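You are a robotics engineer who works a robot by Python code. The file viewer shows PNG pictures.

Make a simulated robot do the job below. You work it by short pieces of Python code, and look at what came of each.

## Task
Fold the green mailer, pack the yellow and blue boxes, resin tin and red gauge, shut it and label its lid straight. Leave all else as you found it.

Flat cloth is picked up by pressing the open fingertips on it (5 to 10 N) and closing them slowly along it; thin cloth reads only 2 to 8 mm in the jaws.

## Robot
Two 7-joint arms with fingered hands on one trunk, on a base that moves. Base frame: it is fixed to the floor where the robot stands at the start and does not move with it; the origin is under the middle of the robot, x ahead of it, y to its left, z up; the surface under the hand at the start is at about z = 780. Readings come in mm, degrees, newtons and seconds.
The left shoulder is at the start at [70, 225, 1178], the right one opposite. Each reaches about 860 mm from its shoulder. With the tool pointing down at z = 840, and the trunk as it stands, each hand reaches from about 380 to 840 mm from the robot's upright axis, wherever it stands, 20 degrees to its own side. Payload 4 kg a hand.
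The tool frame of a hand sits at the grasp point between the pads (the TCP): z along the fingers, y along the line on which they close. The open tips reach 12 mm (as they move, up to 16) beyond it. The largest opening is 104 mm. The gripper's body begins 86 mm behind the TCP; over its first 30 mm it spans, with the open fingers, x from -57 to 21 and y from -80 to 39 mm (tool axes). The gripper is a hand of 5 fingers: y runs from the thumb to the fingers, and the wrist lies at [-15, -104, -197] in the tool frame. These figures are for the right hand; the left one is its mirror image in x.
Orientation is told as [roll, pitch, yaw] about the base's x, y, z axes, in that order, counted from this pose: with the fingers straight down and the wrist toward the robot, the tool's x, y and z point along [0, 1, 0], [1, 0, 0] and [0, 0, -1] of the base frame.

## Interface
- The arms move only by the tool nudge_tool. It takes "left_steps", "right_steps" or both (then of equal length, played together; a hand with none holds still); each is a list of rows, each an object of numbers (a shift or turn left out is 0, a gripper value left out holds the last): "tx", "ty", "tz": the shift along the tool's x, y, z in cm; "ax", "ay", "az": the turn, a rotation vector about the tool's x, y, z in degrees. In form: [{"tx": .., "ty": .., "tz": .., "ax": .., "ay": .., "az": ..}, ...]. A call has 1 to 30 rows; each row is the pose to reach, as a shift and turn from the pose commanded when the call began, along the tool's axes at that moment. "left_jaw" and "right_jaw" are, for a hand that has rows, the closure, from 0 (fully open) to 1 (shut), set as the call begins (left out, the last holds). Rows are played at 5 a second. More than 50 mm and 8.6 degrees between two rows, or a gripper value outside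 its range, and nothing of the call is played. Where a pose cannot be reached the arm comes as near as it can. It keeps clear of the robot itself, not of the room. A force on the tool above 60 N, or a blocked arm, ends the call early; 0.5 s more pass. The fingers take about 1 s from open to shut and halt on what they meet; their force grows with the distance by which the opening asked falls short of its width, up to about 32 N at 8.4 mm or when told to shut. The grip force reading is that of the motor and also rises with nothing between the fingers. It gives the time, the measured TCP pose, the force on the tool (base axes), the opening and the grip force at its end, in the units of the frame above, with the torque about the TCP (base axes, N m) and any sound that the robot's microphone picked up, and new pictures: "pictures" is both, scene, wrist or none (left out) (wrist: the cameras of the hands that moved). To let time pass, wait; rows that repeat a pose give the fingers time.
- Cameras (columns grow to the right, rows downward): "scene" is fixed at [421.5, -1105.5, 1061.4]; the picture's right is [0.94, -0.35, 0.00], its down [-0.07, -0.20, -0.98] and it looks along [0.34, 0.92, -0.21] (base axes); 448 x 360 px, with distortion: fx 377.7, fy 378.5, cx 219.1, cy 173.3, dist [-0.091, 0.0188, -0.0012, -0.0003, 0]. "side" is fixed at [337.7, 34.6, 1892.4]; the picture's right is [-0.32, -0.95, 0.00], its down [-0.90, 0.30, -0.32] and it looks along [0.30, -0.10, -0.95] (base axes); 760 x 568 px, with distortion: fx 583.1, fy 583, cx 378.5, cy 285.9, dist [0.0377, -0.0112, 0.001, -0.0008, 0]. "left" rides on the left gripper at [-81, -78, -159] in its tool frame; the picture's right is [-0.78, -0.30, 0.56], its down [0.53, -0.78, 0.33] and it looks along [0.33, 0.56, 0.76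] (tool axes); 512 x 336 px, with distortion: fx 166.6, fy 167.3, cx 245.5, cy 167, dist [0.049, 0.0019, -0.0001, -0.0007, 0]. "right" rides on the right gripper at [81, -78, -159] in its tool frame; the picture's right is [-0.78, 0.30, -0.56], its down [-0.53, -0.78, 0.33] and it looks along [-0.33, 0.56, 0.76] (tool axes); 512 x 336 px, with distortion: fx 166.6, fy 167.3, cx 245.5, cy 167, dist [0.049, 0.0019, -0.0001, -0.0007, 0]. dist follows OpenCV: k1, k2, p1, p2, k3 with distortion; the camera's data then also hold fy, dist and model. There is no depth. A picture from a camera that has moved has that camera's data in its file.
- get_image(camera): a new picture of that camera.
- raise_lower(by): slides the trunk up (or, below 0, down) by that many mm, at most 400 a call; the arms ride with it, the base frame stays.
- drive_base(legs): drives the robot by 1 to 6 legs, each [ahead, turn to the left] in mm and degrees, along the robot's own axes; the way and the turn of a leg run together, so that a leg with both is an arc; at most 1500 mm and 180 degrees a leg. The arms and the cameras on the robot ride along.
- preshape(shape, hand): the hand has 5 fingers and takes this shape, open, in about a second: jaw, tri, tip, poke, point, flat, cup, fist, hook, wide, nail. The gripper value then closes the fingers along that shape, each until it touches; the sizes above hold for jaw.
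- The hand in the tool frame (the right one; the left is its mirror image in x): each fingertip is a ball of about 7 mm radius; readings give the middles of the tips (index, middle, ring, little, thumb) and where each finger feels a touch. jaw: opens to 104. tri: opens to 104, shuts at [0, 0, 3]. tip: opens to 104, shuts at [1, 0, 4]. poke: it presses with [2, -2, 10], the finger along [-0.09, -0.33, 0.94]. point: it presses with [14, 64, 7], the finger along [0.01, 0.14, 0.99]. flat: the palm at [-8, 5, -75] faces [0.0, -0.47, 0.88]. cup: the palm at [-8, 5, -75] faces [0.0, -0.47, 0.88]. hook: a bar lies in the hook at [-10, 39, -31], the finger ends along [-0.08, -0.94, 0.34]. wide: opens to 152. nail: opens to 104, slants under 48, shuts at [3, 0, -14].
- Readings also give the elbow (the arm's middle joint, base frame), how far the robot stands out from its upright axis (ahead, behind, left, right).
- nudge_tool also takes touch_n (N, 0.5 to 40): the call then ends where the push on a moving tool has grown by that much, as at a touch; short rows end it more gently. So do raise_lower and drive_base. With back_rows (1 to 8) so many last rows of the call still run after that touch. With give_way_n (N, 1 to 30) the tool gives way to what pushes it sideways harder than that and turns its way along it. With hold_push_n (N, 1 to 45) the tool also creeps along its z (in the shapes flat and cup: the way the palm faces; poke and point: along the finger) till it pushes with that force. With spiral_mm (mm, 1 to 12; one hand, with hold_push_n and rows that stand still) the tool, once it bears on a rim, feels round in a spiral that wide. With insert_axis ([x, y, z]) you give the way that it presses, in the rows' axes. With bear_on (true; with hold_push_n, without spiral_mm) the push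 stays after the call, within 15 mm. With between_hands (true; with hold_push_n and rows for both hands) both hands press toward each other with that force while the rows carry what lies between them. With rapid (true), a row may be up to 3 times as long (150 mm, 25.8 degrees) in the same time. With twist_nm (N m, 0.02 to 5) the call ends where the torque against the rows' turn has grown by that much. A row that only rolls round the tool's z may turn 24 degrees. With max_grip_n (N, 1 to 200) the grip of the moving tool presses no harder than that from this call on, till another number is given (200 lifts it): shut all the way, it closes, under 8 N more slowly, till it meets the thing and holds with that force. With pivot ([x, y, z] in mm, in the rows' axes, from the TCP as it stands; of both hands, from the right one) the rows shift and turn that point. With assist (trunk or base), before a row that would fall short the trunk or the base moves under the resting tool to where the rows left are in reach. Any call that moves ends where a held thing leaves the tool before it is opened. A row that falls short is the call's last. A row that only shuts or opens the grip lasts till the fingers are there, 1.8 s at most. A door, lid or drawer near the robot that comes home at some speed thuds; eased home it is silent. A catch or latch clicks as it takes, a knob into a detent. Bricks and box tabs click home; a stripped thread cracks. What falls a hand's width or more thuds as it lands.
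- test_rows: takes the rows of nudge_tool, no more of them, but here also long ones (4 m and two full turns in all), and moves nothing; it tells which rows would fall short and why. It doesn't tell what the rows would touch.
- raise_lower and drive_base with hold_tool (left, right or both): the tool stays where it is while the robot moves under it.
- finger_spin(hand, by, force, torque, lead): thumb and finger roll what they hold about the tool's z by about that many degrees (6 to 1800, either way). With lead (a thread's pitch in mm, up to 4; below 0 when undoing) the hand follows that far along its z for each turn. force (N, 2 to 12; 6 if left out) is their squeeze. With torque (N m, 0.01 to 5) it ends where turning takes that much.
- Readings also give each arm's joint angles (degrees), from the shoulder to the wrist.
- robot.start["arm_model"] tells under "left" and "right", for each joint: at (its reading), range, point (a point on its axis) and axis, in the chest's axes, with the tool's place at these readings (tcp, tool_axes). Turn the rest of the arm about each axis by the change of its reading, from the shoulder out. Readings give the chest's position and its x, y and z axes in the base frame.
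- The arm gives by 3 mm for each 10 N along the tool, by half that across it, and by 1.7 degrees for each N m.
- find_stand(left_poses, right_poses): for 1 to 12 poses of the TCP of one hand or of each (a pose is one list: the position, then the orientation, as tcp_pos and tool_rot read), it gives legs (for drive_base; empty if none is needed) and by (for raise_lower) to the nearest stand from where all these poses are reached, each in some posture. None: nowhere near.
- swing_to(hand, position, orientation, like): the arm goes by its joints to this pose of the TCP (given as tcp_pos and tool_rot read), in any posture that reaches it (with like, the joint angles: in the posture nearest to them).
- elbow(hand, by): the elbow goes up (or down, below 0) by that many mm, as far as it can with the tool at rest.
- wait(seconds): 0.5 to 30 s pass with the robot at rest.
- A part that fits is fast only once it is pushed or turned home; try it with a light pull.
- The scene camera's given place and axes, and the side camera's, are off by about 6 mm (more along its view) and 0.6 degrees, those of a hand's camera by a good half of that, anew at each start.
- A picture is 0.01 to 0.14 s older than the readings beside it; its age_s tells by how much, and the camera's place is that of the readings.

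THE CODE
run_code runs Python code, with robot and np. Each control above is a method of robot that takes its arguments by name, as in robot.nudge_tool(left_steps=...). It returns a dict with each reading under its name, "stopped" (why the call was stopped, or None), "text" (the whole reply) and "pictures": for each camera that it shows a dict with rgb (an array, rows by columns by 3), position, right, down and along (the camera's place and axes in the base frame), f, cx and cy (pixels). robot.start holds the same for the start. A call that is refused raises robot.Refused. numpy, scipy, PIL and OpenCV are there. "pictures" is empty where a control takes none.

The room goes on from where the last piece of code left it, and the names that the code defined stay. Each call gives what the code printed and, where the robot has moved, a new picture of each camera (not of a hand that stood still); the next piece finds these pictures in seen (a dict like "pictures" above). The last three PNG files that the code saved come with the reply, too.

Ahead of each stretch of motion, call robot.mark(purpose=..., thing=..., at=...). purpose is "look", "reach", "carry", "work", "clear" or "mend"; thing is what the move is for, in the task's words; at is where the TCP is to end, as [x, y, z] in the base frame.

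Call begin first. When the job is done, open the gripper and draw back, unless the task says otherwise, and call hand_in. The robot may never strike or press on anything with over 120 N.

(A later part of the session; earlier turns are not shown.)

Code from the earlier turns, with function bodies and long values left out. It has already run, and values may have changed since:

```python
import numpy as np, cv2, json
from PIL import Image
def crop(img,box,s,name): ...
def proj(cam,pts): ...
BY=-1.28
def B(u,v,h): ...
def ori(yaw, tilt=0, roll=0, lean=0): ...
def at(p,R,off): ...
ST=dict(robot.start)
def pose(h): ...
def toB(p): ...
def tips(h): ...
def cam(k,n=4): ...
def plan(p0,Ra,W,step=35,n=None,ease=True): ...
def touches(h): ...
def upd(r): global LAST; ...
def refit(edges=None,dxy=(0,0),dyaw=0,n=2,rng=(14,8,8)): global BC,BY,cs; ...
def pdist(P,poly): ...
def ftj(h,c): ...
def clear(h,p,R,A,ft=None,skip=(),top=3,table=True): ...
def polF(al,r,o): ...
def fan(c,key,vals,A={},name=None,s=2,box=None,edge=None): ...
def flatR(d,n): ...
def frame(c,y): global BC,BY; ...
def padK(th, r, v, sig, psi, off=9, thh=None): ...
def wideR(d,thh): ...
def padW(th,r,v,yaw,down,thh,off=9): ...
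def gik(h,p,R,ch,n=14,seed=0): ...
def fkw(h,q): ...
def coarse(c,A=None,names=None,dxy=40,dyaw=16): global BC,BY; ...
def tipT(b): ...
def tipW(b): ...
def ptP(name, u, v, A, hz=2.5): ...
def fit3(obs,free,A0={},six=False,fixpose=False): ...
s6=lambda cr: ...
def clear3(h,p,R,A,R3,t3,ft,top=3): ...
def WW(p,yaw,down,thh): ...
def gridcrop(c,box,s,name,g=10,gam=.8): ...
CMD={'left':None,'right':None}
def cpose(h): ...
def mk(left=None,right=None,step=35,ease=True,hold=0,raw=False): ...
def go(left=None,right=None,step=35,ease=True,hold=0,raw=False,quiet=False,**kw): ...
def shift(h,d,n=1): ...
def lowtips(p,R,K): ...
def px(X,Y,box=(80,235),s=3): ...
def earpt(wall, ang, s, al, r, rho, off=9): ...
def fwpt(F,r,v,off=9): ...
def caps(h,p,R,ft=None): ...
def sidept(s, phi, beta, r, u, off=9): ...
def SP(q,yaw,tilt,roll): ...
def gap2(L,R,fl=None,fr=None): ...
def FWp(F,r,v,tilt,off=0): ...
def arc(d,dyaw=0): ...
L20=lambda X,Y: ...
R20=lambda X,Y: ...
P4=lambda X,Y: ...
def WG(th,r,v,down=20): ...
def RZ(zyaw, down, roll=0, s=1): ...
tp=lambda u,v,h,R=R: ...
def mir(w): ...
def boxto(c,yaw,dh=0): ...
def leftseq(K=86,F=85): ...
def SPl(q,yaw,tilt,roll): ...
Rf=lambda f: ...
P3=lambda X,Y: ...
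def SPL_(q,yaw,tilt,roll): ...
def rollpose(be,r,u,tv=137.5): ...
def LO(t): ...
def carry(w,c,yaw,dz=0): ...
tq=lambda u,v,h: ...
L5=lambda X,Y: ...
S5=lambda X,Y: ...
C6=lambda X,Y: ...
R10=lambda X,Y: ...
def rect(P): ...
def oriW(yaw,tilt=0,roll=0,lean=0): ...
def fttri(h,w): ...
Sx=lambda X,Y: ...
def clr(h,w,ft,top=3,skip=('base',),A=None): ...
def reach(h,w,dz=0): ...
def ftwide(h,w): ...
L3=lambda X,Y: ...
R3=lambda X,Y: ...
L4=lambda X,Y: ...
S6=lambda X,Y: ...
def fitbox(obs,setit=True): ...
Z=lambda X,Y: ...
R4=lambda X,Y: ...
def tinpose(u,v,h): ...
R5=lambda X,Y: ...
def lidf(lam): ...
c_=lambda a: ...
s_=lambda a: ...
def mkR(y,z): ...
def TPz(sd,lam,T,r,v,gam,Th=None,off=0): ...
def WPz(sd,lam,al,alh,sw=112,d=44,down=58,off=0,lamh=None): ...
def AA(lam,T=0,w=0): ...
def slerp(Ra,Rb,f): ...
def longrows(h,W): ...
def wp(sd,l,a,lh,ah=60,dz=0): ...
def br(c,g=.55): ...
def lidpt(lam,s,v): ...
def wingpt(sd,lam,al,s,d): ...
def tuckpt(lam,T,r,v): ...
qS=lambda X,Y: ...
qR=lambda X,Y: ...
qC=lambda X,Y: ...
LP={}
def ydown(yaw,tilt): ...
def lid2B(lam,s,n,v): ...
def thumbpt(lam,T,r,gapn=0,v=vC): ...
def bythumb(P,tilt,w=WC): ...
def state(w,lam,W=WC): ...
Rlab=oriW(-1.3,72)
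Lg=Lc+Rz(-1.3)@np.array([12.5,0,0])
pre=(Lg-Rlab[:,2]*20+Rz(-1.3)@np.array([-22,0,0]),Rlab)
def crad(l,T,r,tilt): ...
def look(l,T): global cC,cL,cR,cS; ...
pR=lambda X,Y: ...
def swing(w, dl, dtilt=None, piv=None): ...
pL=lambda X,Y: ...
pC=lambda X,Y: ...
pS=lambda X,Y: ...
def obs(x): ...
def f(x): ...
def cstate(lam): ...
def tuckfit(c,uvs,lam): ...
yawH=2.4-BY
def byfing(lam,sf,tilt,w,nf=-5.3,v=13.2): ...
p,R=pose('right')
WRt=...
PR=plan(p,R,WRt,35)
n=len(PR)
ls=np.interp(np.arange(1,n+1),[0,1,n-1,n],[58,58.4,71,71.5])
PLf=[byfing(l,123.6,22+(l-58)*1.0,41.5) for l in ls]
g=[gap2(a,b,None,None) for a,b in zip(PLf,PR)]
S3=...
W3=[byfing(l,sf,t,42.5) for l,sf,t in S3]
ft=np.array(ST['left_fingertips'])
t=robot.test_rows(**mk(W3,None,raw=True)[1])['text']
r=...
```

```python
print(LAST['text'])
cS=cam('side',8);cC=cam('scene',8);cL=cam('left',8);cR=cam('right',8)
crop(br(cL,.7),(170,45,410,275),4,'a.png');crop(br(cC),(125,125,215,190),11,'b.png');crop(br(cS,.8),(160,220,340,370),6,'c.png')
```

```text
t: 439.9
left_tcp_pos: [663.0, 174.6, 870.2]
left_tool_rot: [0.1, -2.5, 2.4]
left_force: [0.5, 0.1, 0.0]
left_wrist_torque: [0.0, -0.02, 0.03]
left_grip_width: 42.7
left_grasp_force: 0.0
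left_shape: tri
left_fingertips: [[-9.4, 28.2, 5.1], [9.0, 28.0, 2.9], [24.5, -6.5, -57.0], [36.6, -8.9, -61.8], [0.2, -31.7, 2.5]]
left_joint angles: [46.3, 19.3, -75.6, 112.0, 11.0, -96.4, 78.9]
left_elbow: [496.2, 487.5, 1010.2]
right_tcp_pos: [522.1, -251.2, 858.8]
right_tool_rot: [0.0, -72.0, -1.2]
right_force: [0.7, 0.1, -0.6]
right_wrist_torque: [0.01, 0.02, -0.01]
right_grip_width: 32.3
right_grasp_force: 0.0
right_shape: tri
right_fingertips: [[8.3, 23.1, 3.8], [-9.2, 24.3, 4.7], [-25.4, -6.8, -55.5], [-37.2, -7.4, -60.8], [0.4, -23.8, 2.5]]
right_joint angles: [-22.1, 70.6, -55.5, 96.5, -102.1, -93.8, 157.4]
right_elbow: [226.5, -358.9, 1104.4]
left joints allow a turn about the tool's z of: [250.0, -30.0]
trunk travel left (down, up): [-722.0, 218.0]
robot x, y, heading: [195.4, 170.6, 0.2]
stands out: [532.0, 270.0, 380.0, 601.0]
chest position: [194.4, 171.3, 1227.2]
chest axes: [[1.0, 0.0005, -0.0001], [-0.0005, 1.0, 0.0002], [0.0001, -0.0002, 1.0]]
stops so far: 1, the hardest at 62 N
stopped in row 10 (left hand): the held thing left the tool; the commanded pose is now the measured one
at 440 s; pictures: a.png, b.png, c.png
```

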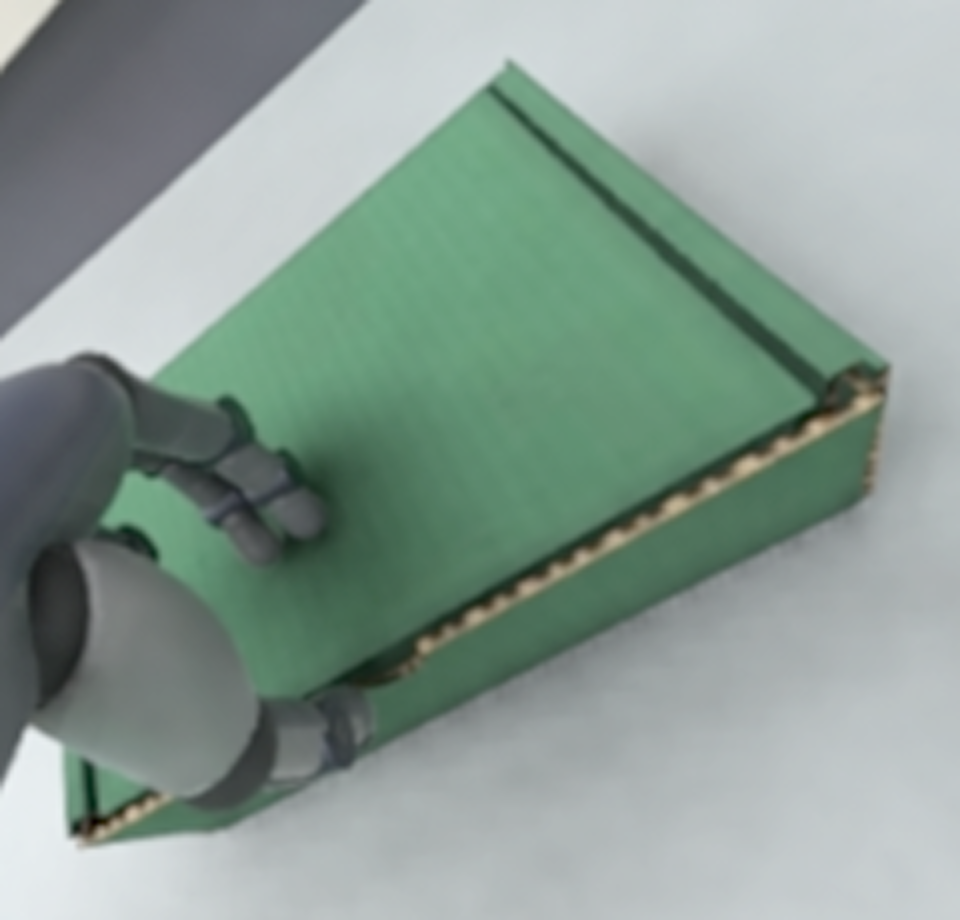

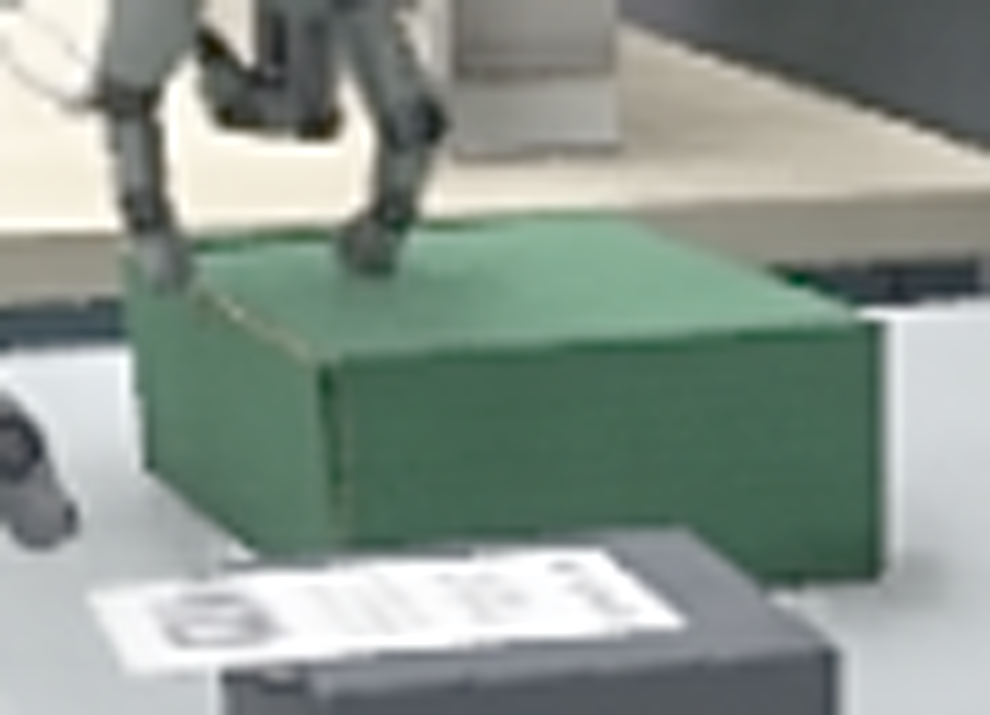

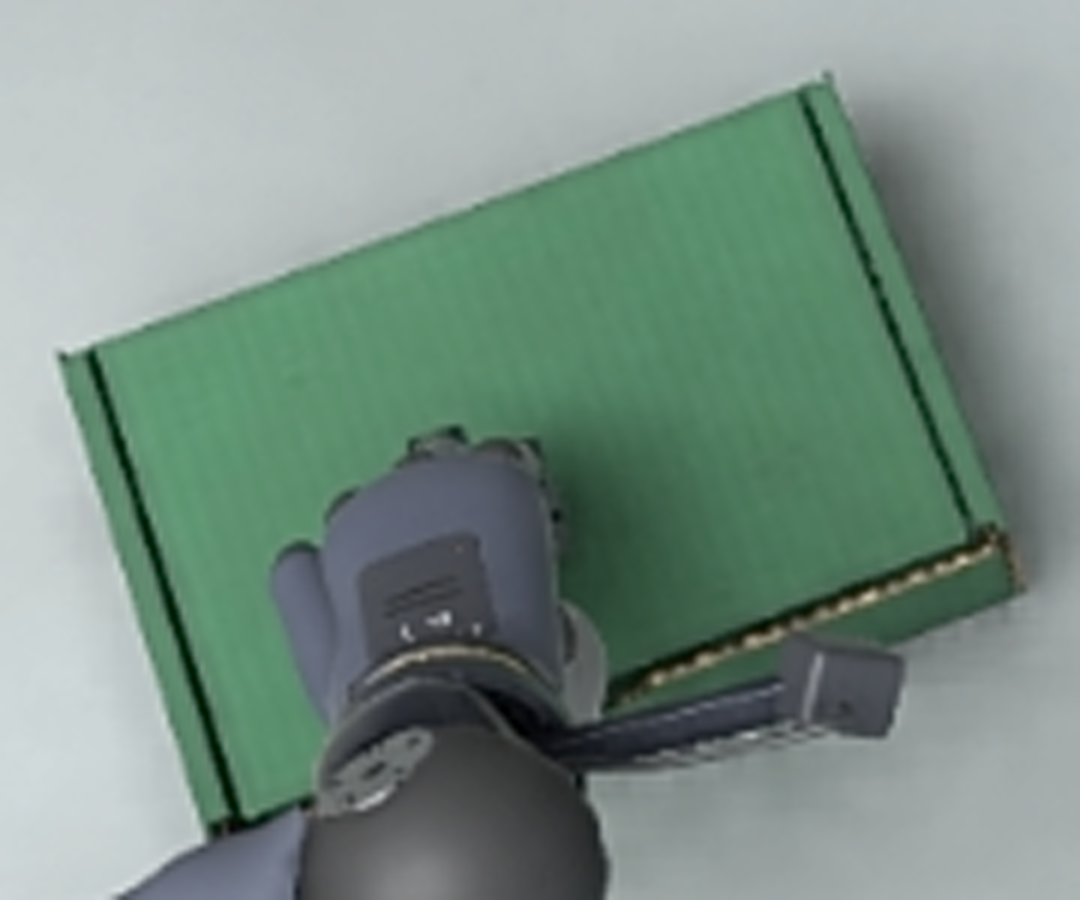

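```python
def mark(c,box,s,pts,name,g=.7):
    x0,y0,x1,y1=box;im=cv2.resize(np.ascontiguousarray(br(c,g)[y0:y1,x0:x1]),None,fx=s,fy=s,interpolation=cv2.INTER_CUBIC)
    for u in (proj(c,np.array(pts))-[x0,y0]+.5)*s-.5: cv2.drawMarker(im,(int(round(u[0])),int(round(u[1]))),(255,0,0),cv2.MARKER_CROSS,11,1)
    Image.fromarray(im).save(name)
P=[LP[k] for k in LP]+list(tips('right')[[0,1,4]])
mark(cR,(150,140,300,260),7,P,'a.png');mark(cS,(425,230,555,400),6,P,'b.png',1.);mark(cC,(40,140,220,230),6,P,'c.png')
print(cR['position'].round(0),Lg.round(1))
```

```text
[ 342. -165.  833.] [ 560.6 -250.2  853.7]
at 440 s; pictures: a.png, b.png, c.png
```

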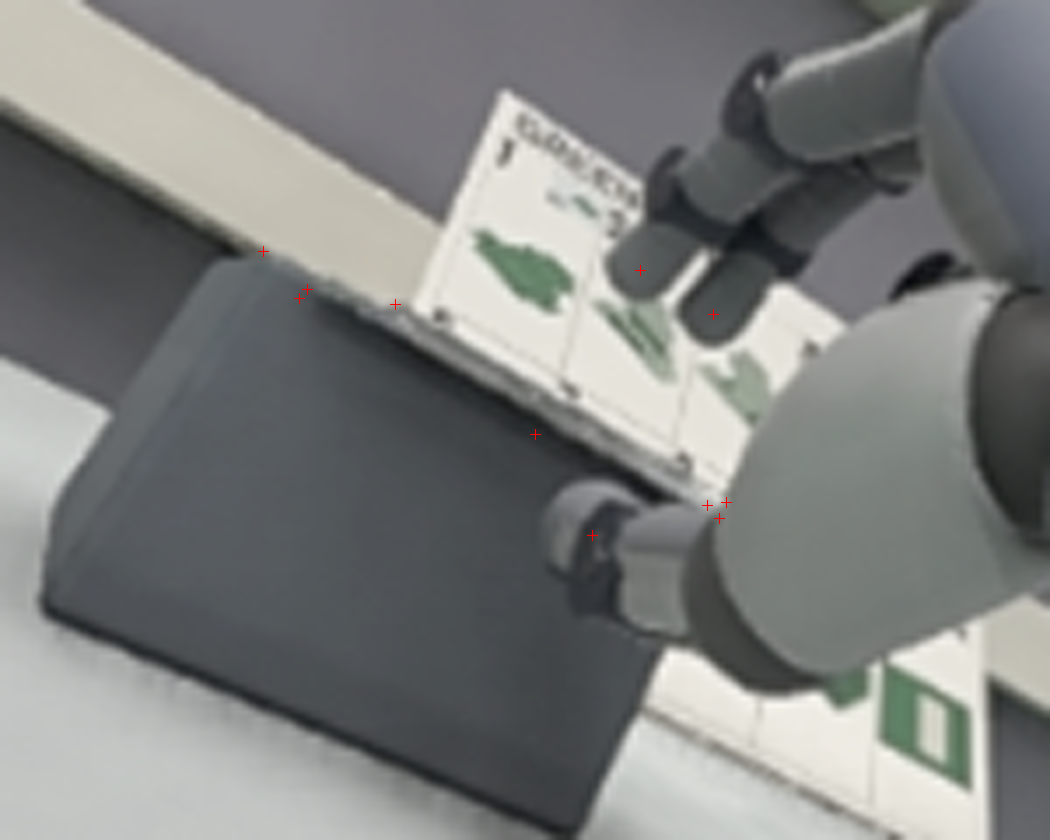

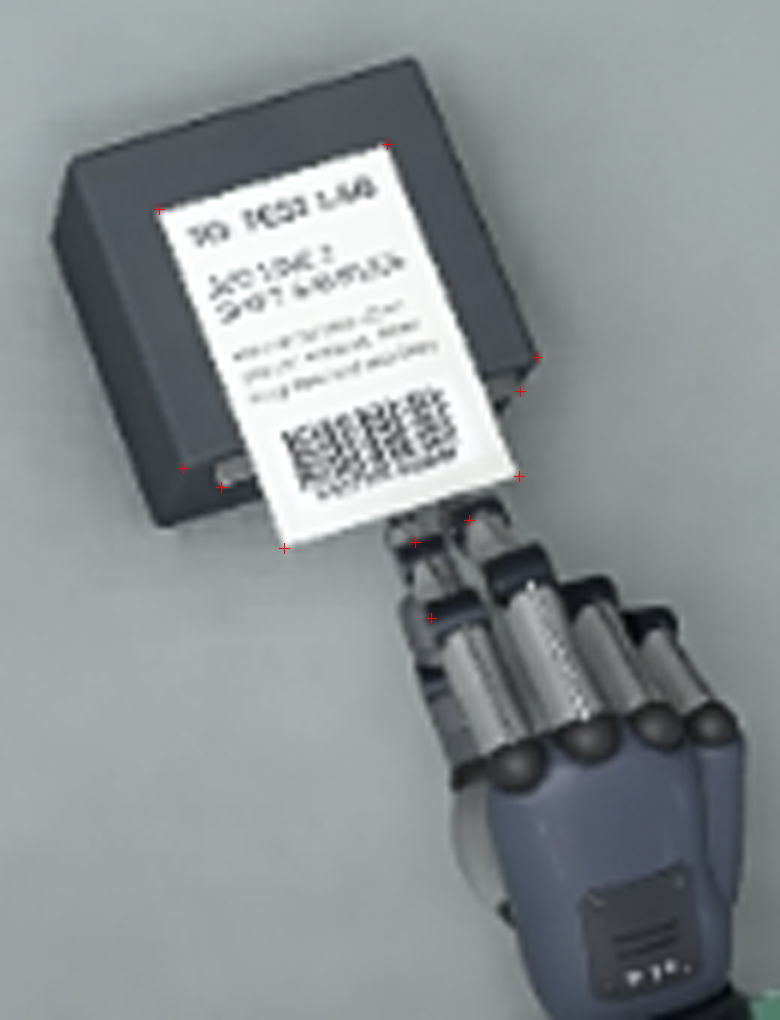

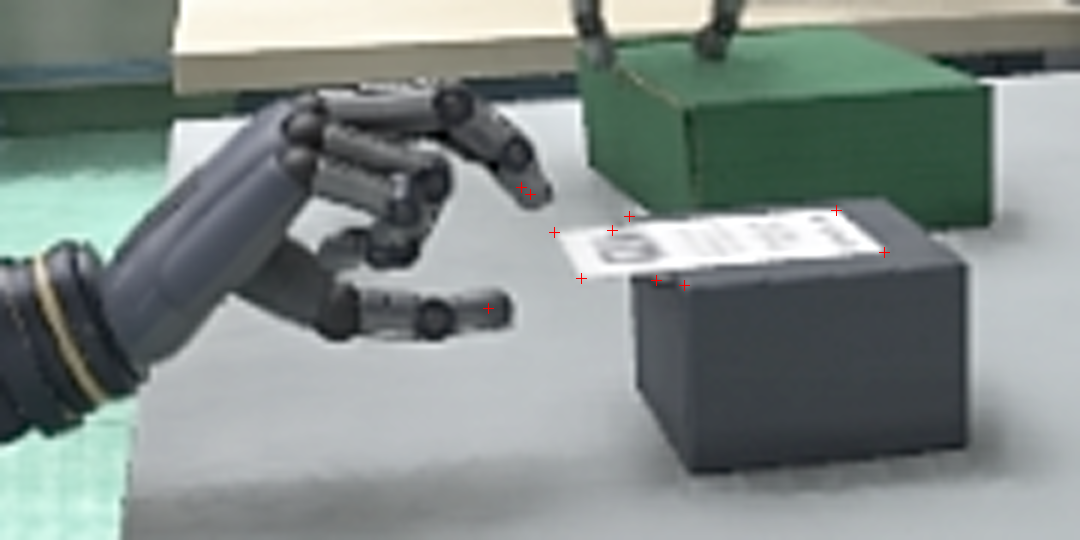

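```python
Lg=np.array([559.5,-250.2,854.3])
hovL=(B(38,118,135),ori(-10,8))
CMD['left']=None;CMD['right']=None
pL0,RL0=pose('left')
WLh=[(pL0+[0,3,22],RL0),(B(-25,60,135),slerp(RL0,hovL[1],.5)),hovL]
WRh=[(Lg+[-20,0,1.5],Rlab),(Lg,Rlab)]
PL,rows=mk(WLh,WRh,32);t=robot.test_rows(**rows)['text'];print(len(PL['left']),t)
print(clear('right',Lg,Rlab,AA(90,87,88),None,top=4))
if t.startswith('every row'):
    robot.mark(purpose='reach',thing='label',at=Lg.round().tolist())
    r=go(left=WLh,right=WRh,step=32)
    print(ST['right_tcp_pos'],tips('right')[[0,1,4]].round(1))
    cS=cam('side');cC=cam('scene');cR=cam('right')
    P=[LP[k] for k in LP]+list(tips('right')[[0,1,4]])
    mark(cR,(150,140,300,260),7,P,'a.png');mark(cS,(425,230,555,400),5,P,'b.png',1.);mark(cC,(40,140,220,240),6,P,'c.png')
```

```text
7 every row is in reach
left fingertips at the last pose, as now bent (base frame): [[787.0, 275.0, 914.0], [788.0, 293.0, 916.0], [748.0, 314.0, 971.0], [745.0, 325.0, 975.0], [729.0, 291.0, 908.0]]
right fingertips at the last pose, as now bent (base frame): [[570.0, -240.0, 876.0], [570.0, -258.0, 877.0], [504.0, -272.0, 866.0], [498.0, -283.0, 867.0], [554.0, -249.0, 832.0]]
[(10.1, 'f0b', 'label'), (11.0, 'f1b', 'label'), (11.8, 'thumb', 'label'), (12.1, 'cuff', 'table')]
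left off aim [0.3 2.4 0.6] 
right off aim [-0.8  0.1  0.1] 
t 441.8 stopped: None
  > left joints allow a turn about the tool's z of: [220.0, -60.0]
  > right joints allow a turn about the tool's z of: [30.0, -140.0]
  > stops so far: 1, the hardest at 62 N
  left tcpB [ 38.5 120.4 135.6] rot [-0.2, -8.2, -6.2] F [0.1, 0.5, 0.0] w 42.5 g 0.1 q [51, 39, -66, 111, 23, -73, 61] elb [478, 588, 1064]
     indexB [ 65.2 107.2 136.1] thumbB [ 10.1 125.2 129.2]
  right tcpB [-197.6 -403.7   74.4] rot [0.0, -72.0, -1.1] F [-0.3, 0.5, -0.4] w 32.3 g 0.2 q [-17, 68, -54, 94, -101, -88, 158] elb [236, -358, 1092]
     indexB [-186.2 -396.3   95.2] thumbB [-202.5 -402.8   51. ]
[558.7, -250.1, 854.4] [[ 569.6 -242.   875.2]
 [ 570.5 -259.5  876.1]
 [ 553.7 -249.6  831. ]]
at 442 s; pictures: scene, right, left, side, a.png, b.png, c.png
```

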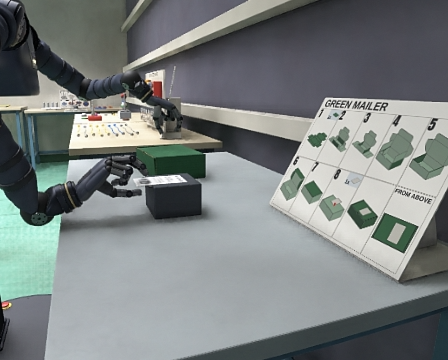

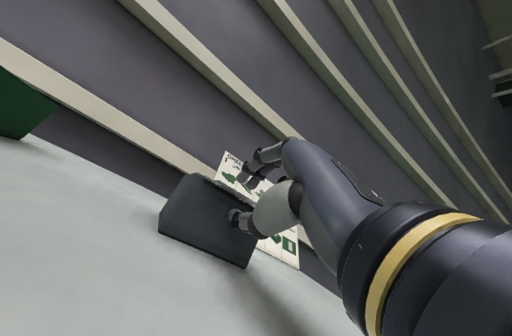

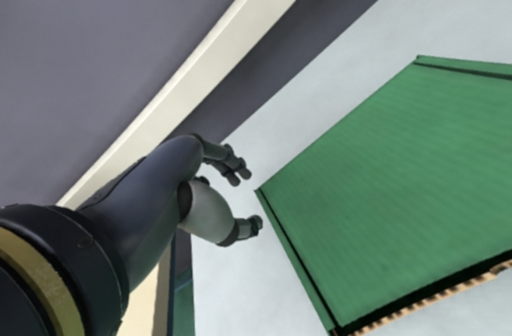

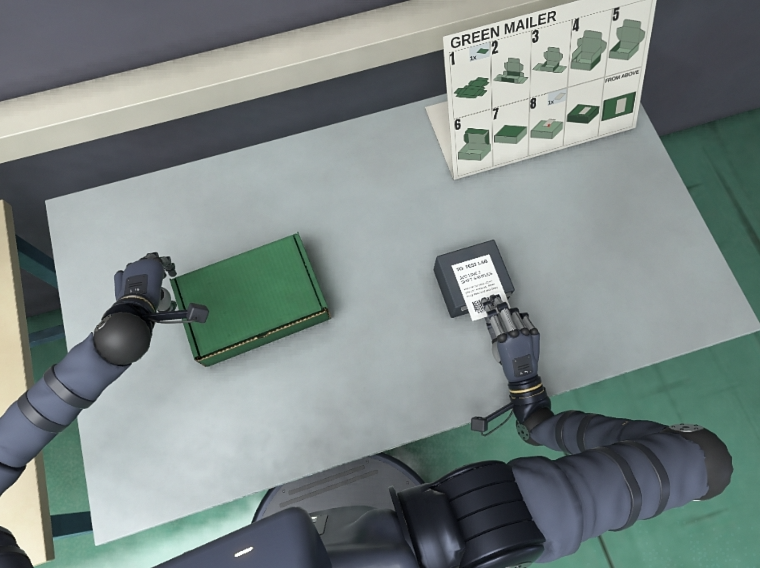

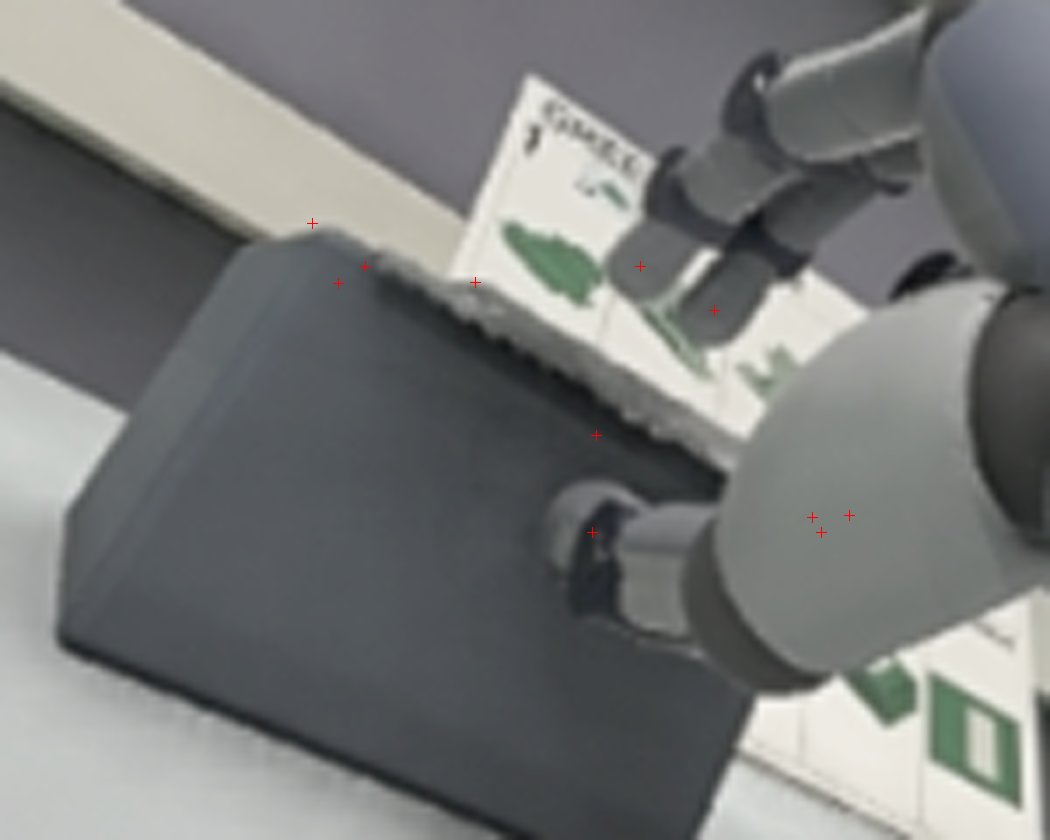

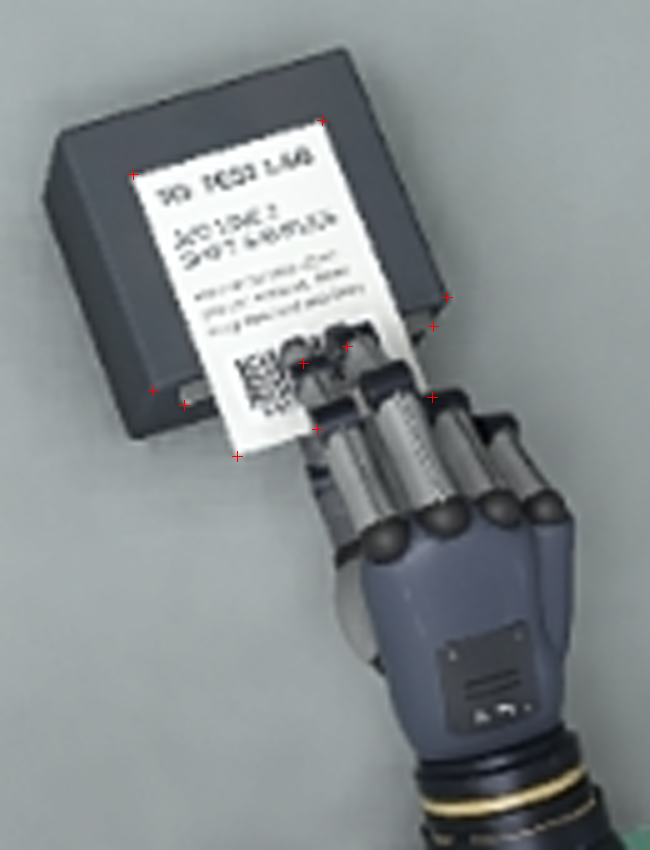

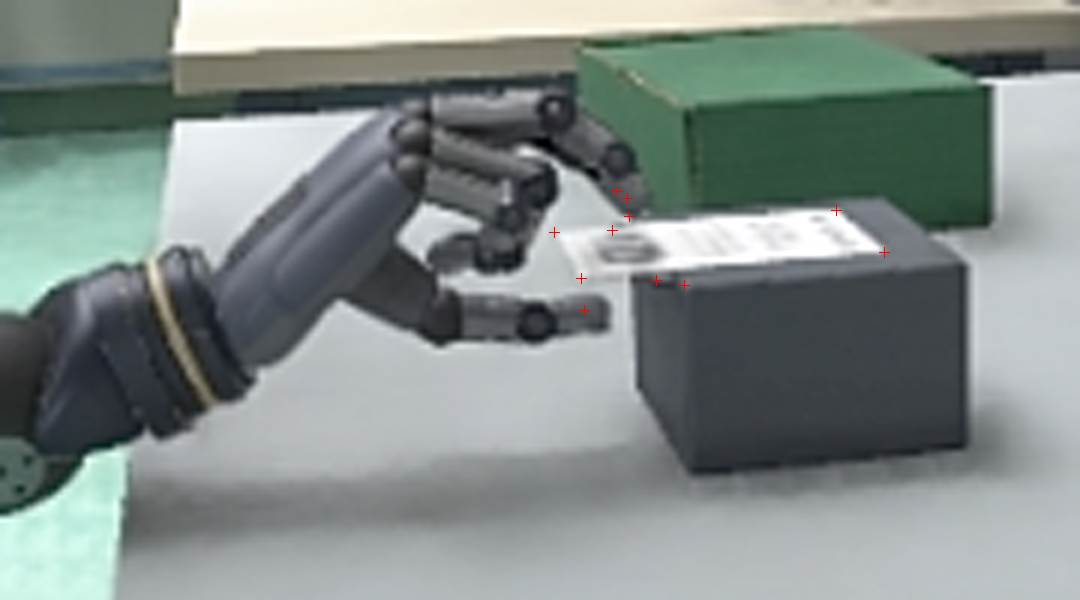

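```python
r=go(right=[(Lg,Rlab)]*4,raw=True,right_jaw=1,max_grip_n=6)
print(ST['right_fingertips'],LAST.get('right_touch'),tips('right')[[0,1,4]].round(1))
cS=cam('side');cC=cam('scene');cR=cam('right')
P=[LP[k] for k in LP]+list(tips('right')[[0,1,4]])
mark(cR,(150,140,300,260),7,P,'a.png');mark(cS,(425,230,555,400),5,P,'b.png',1.);mark(cC,(80,140,220,230),7,P,'c.png')
```

```text
right off aim [0.4 0.6 1.1] 
t 443.0 stopped: None
  > right_touch: [-, [-9.3, 1.8, 6.5], -, -, -]
  > right joints allow a turn about the tool's z of: [30.0, -140.0]
  > stops so far: 1, the hardest at 62 N
  right tcpB [-196.4 -403.2   75.4] rot [0.0, -72.0, -1.2] F [-0.8, -0.3, 2.2] w 1.8 g 0.1 q [-17, 68, -54, 94, -101, -88, 158] elb [234, -354, 1093]
     indexB [-188.2 -394.9   84.4] thumbB [-196.7 -402.4   65.4]
[[9.0, 10.9, 4.3], [-9.6, 7.8, 6.0], [-25.4, -6.8, -55.5], [-37.2, -7.4, -60.8], [0.8, -9.6, 2.7]] [None, [-9.3, 1.8, 6.5], None, None, None] [[ 567.5 -240.8  864.4]
 [ 567.8 -259.4  861. ]
 [ 559.5 -248.8  845.4]]
at 443 s; pictures: scene, right, side, a.png, b.png, c.png
```

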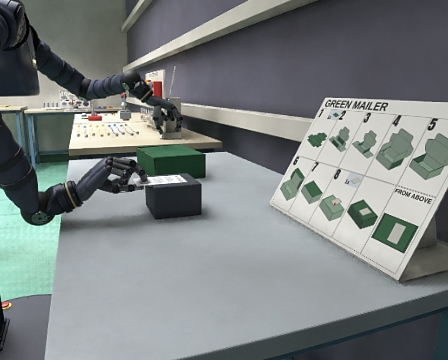

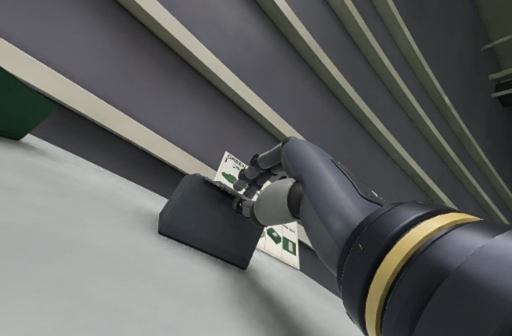

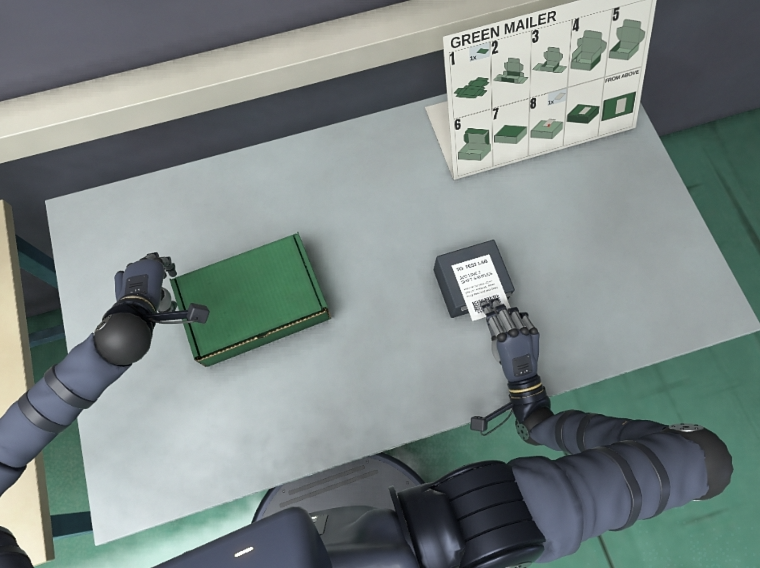

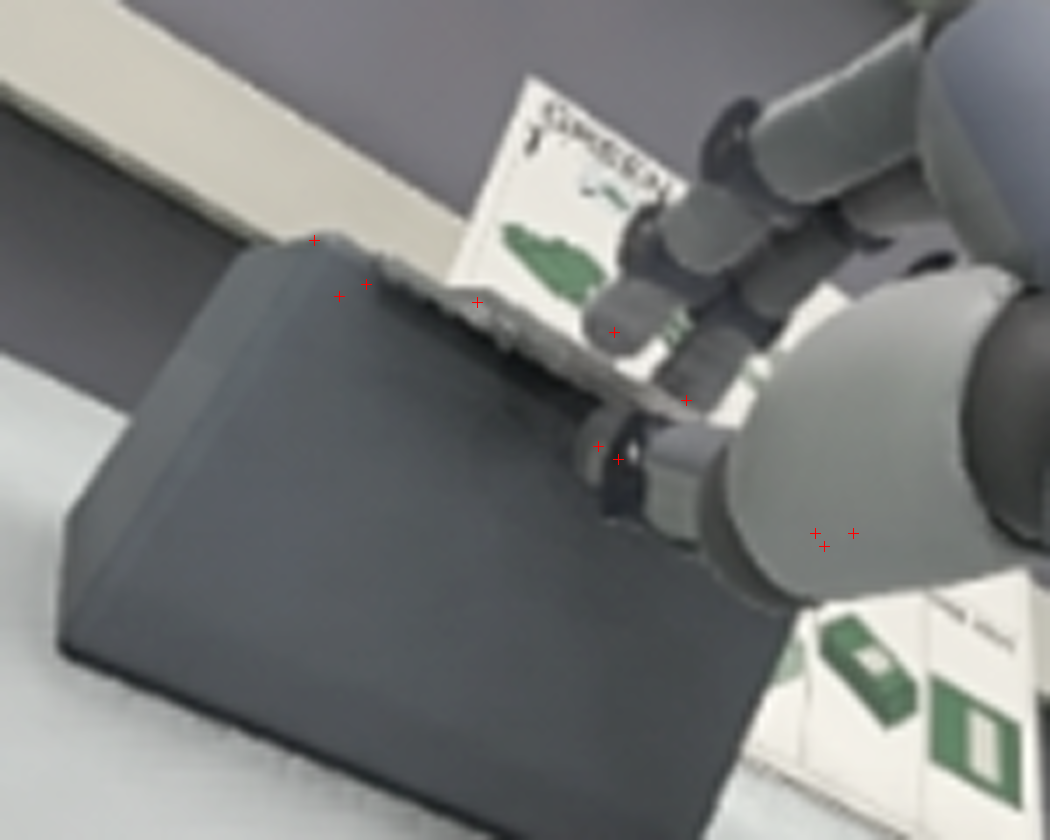

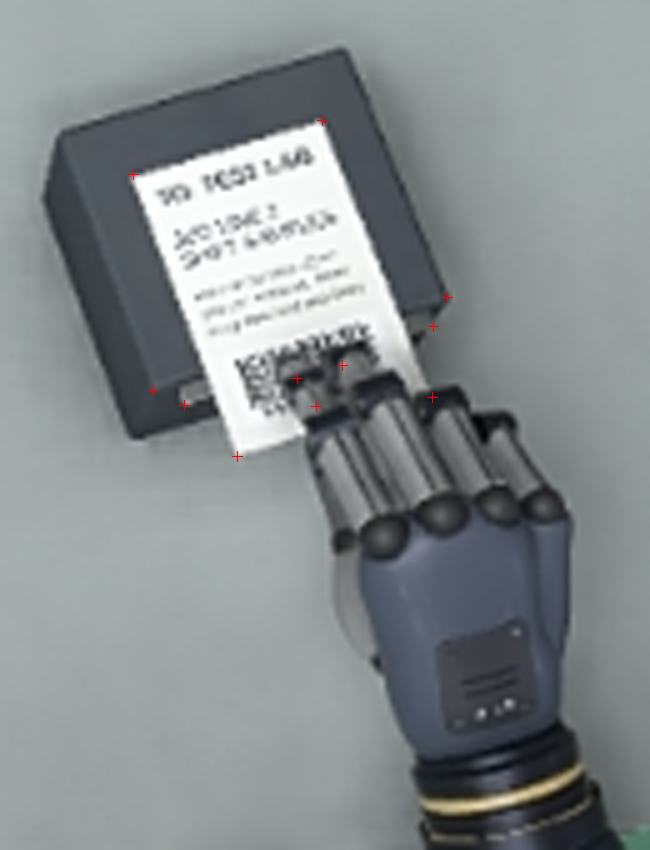

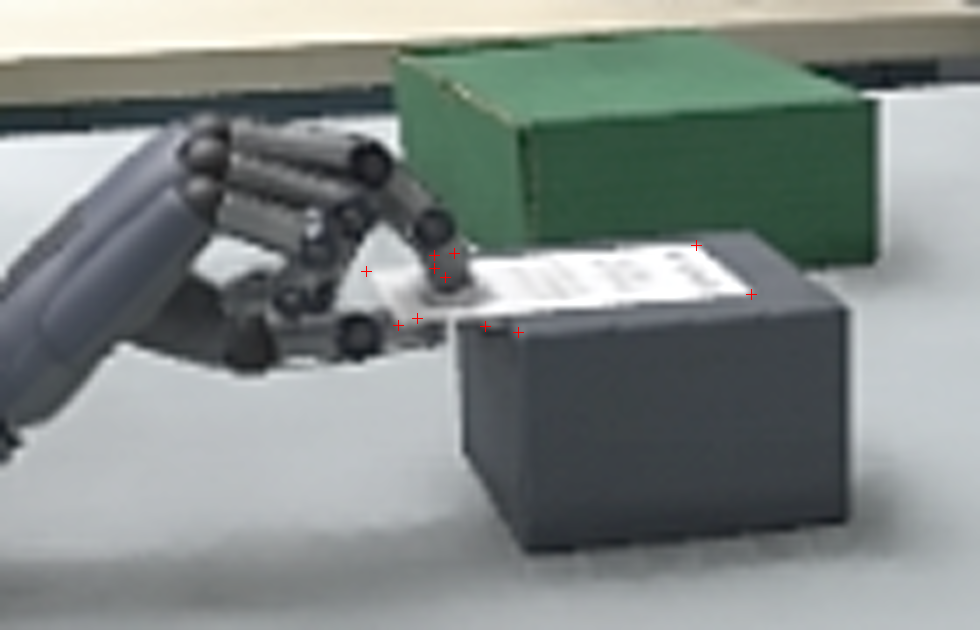

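```python
r=go(right=[(Lg+[0,0,1.5],Rlab)]*4,raw=True,right_jaw=1,max_grip_n=8)
print(ST['right_fingertips'],LAST.get('right_touch'),tips('right')[[0,1,4]].round(1),ST['right_wrist_torque'])
cS=cam('side');cC=cam('scene');cR=cam('right')
P=[LP[k] for k in LP]+list(tips('right')[[0,1,4]])
mark(cS,(425,230,555,400),5,P,'b.png',1.);mark(cC,(80,140,220,230),7,P,'c.png')
```

```text
right off aim [0.  0.5 0. ] 
t 444.3 stopped: None
  > right_touch: [[8.5, 2.0, 4.2], [-8.3, 1.7, 5.4], -, -, [0.5, -0.1, 1.6]]
  > right joints allow a turn about the tool's z of: [30.0, -140.0]
  > stops so far: 1, the hardest at 62 N
  right tcpB [-196.8 -403.3   75.8] rot [-0.3, -72.2, -1.5] F [0.5, 0.4, 2.4] w 0.0 g 7.4 q [-18, 68, -54, 94, -101, -88, 158] elb [233, -354, 1092]
     indexB [-190.8 -394.2   81.1] thumbB [-196.  -402.7   70. ]
[[9.7, 6.6, 3.2], [-8.3, 6.6, 4.8], [-25.1, -6.8, -61.6], [-36.6, -7.0, -68.0], [0.7, -5.3, 2.5]] [[8.5, 2.0, 4.2], [-8.3, 1.7, 5.4], None, None, [0.5, -0.1, 1.6]] [[ 564.9 -240.2  861.1]
 [ 565.8 -258.2  860.6]
 [ 560.3 -249.   850. ]] [-0.01, -0.02, 0.0]
at 444 s; pictures: scene, side, b.png, c.png
```

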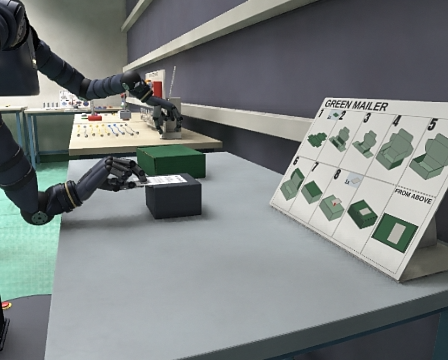

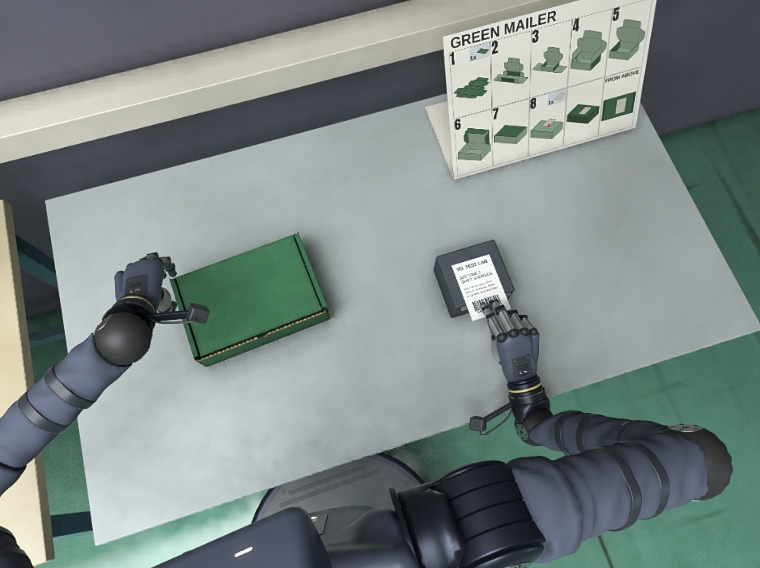

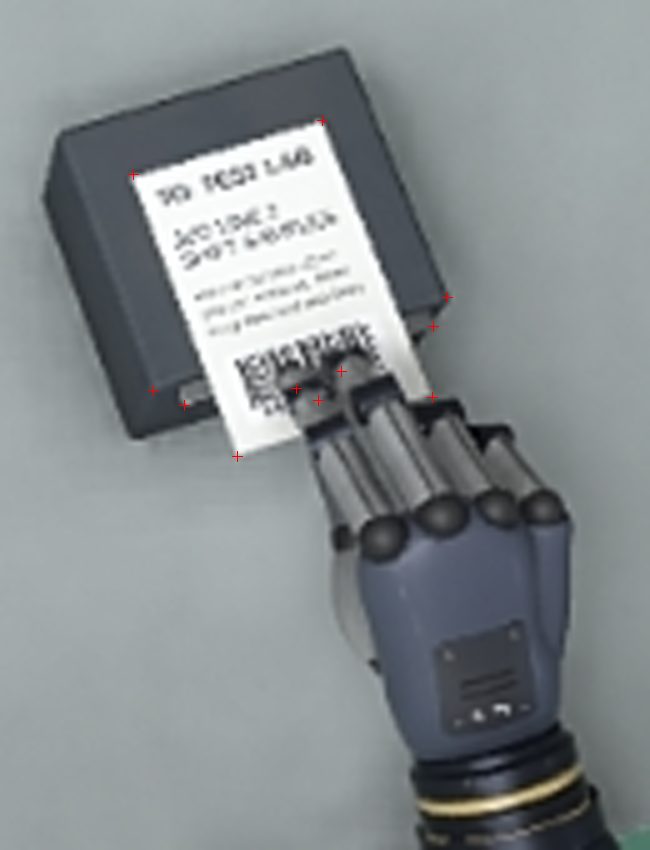

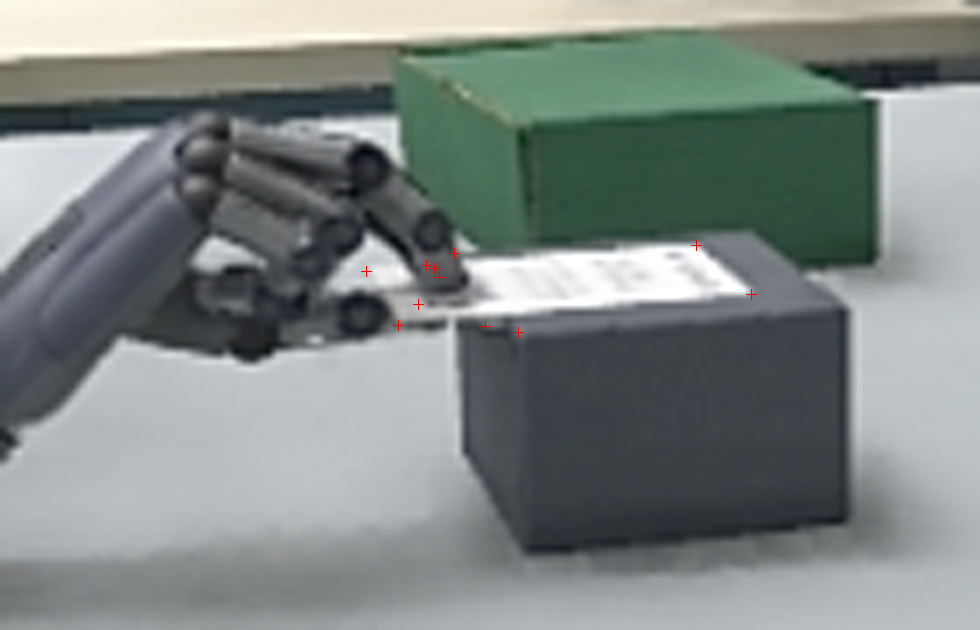

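```python
p0=Lg+[0,0,1.5]
robot.mark(purpose='carry',thing='label',at=B(-44,0,115).round().tolist())
Wp=[(p0+[dx,0,dz],oriW(-1.3,t)) for dx,dz,t in((0,4,72.5),(-.5,11,75),(-1,20,78),(-1.5,31,81),(-2,42,83),(-2,50,84))]
t=robot.test_rows(**mk(None,Wp,raw=True)[1])['text'];print(t)
r=go(right=Wp,raw=True,touch_n=9)
print(ST['right_fingertips'],LAST.get('right_touch'),tips('right')[[0,1,4]].round(1),ST['right_wrist_torque'])
cS=cam('side',6);cC=cam('scene',6);cR=cam('right',6)
P=list(tips('right')[[0,1,4]])
mark(cR,(150,120,300,260),6,P,'a.png');mark(cS,(425,230,555,360),7,P,'b.png',1.);mark(cC,(80,130,220,230),7,P,'c.png')
```

```text
every row is in reach
right fingertips at the last pose, as now bent (base frame): [[562.0, -241.0, 912.0], [562.0, -258.0, 912.0], [495.0, -274.0, 906.0], [489.0, -285.0, 906.0], [560.0, -250.0, 901.0]]
right off aim [ 0.2 -1.5  0.7] 
t 446.7 stopped: None
  > right_touch: [[8.9, 2.0, 3.4], [-7.6, 1.9, 3.6], -, -, [-0.1, 0.9, 3.2]]
  > right joints allow a turn about the tool's z of: [20.0, -310.0]
  > stops so far: 1, the hardest at 62 N
  right tcpB [-198.7 -405.2  126.5] rot [2.8, -83.8, -3.8] F [-0.1, 0.6, -0.5] w 0.0 g 8.3 q [-18, 69, -52, 95, -105, -97, 158] elb [236, -358, 1096]
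     indexB [-193.8 -396.1  133.3] thumbB [-196.8 -404.6  121. ]
[[9.5, 7.2, 3.4], [-7.5, 6.0, 4.6], [-25.3, -4.5, -65.3], [-37.7, -6.1, -71.2], [0.7, -5.3, 2.5]] [[8.9, 2.0, 3.4], [-7.6, 1.9, 3.6], None, None, [-0.1, 0.9, 3.2]] [[ 562.  -242.3  913.3]
 [ 562.8 -259.3  911.9]
 [ 559.6 -251.   901. ]] [-0.02, 0.04, 0.0]
at 447 s; pictures: scene, right, side, a.png, b.png, c.png
```

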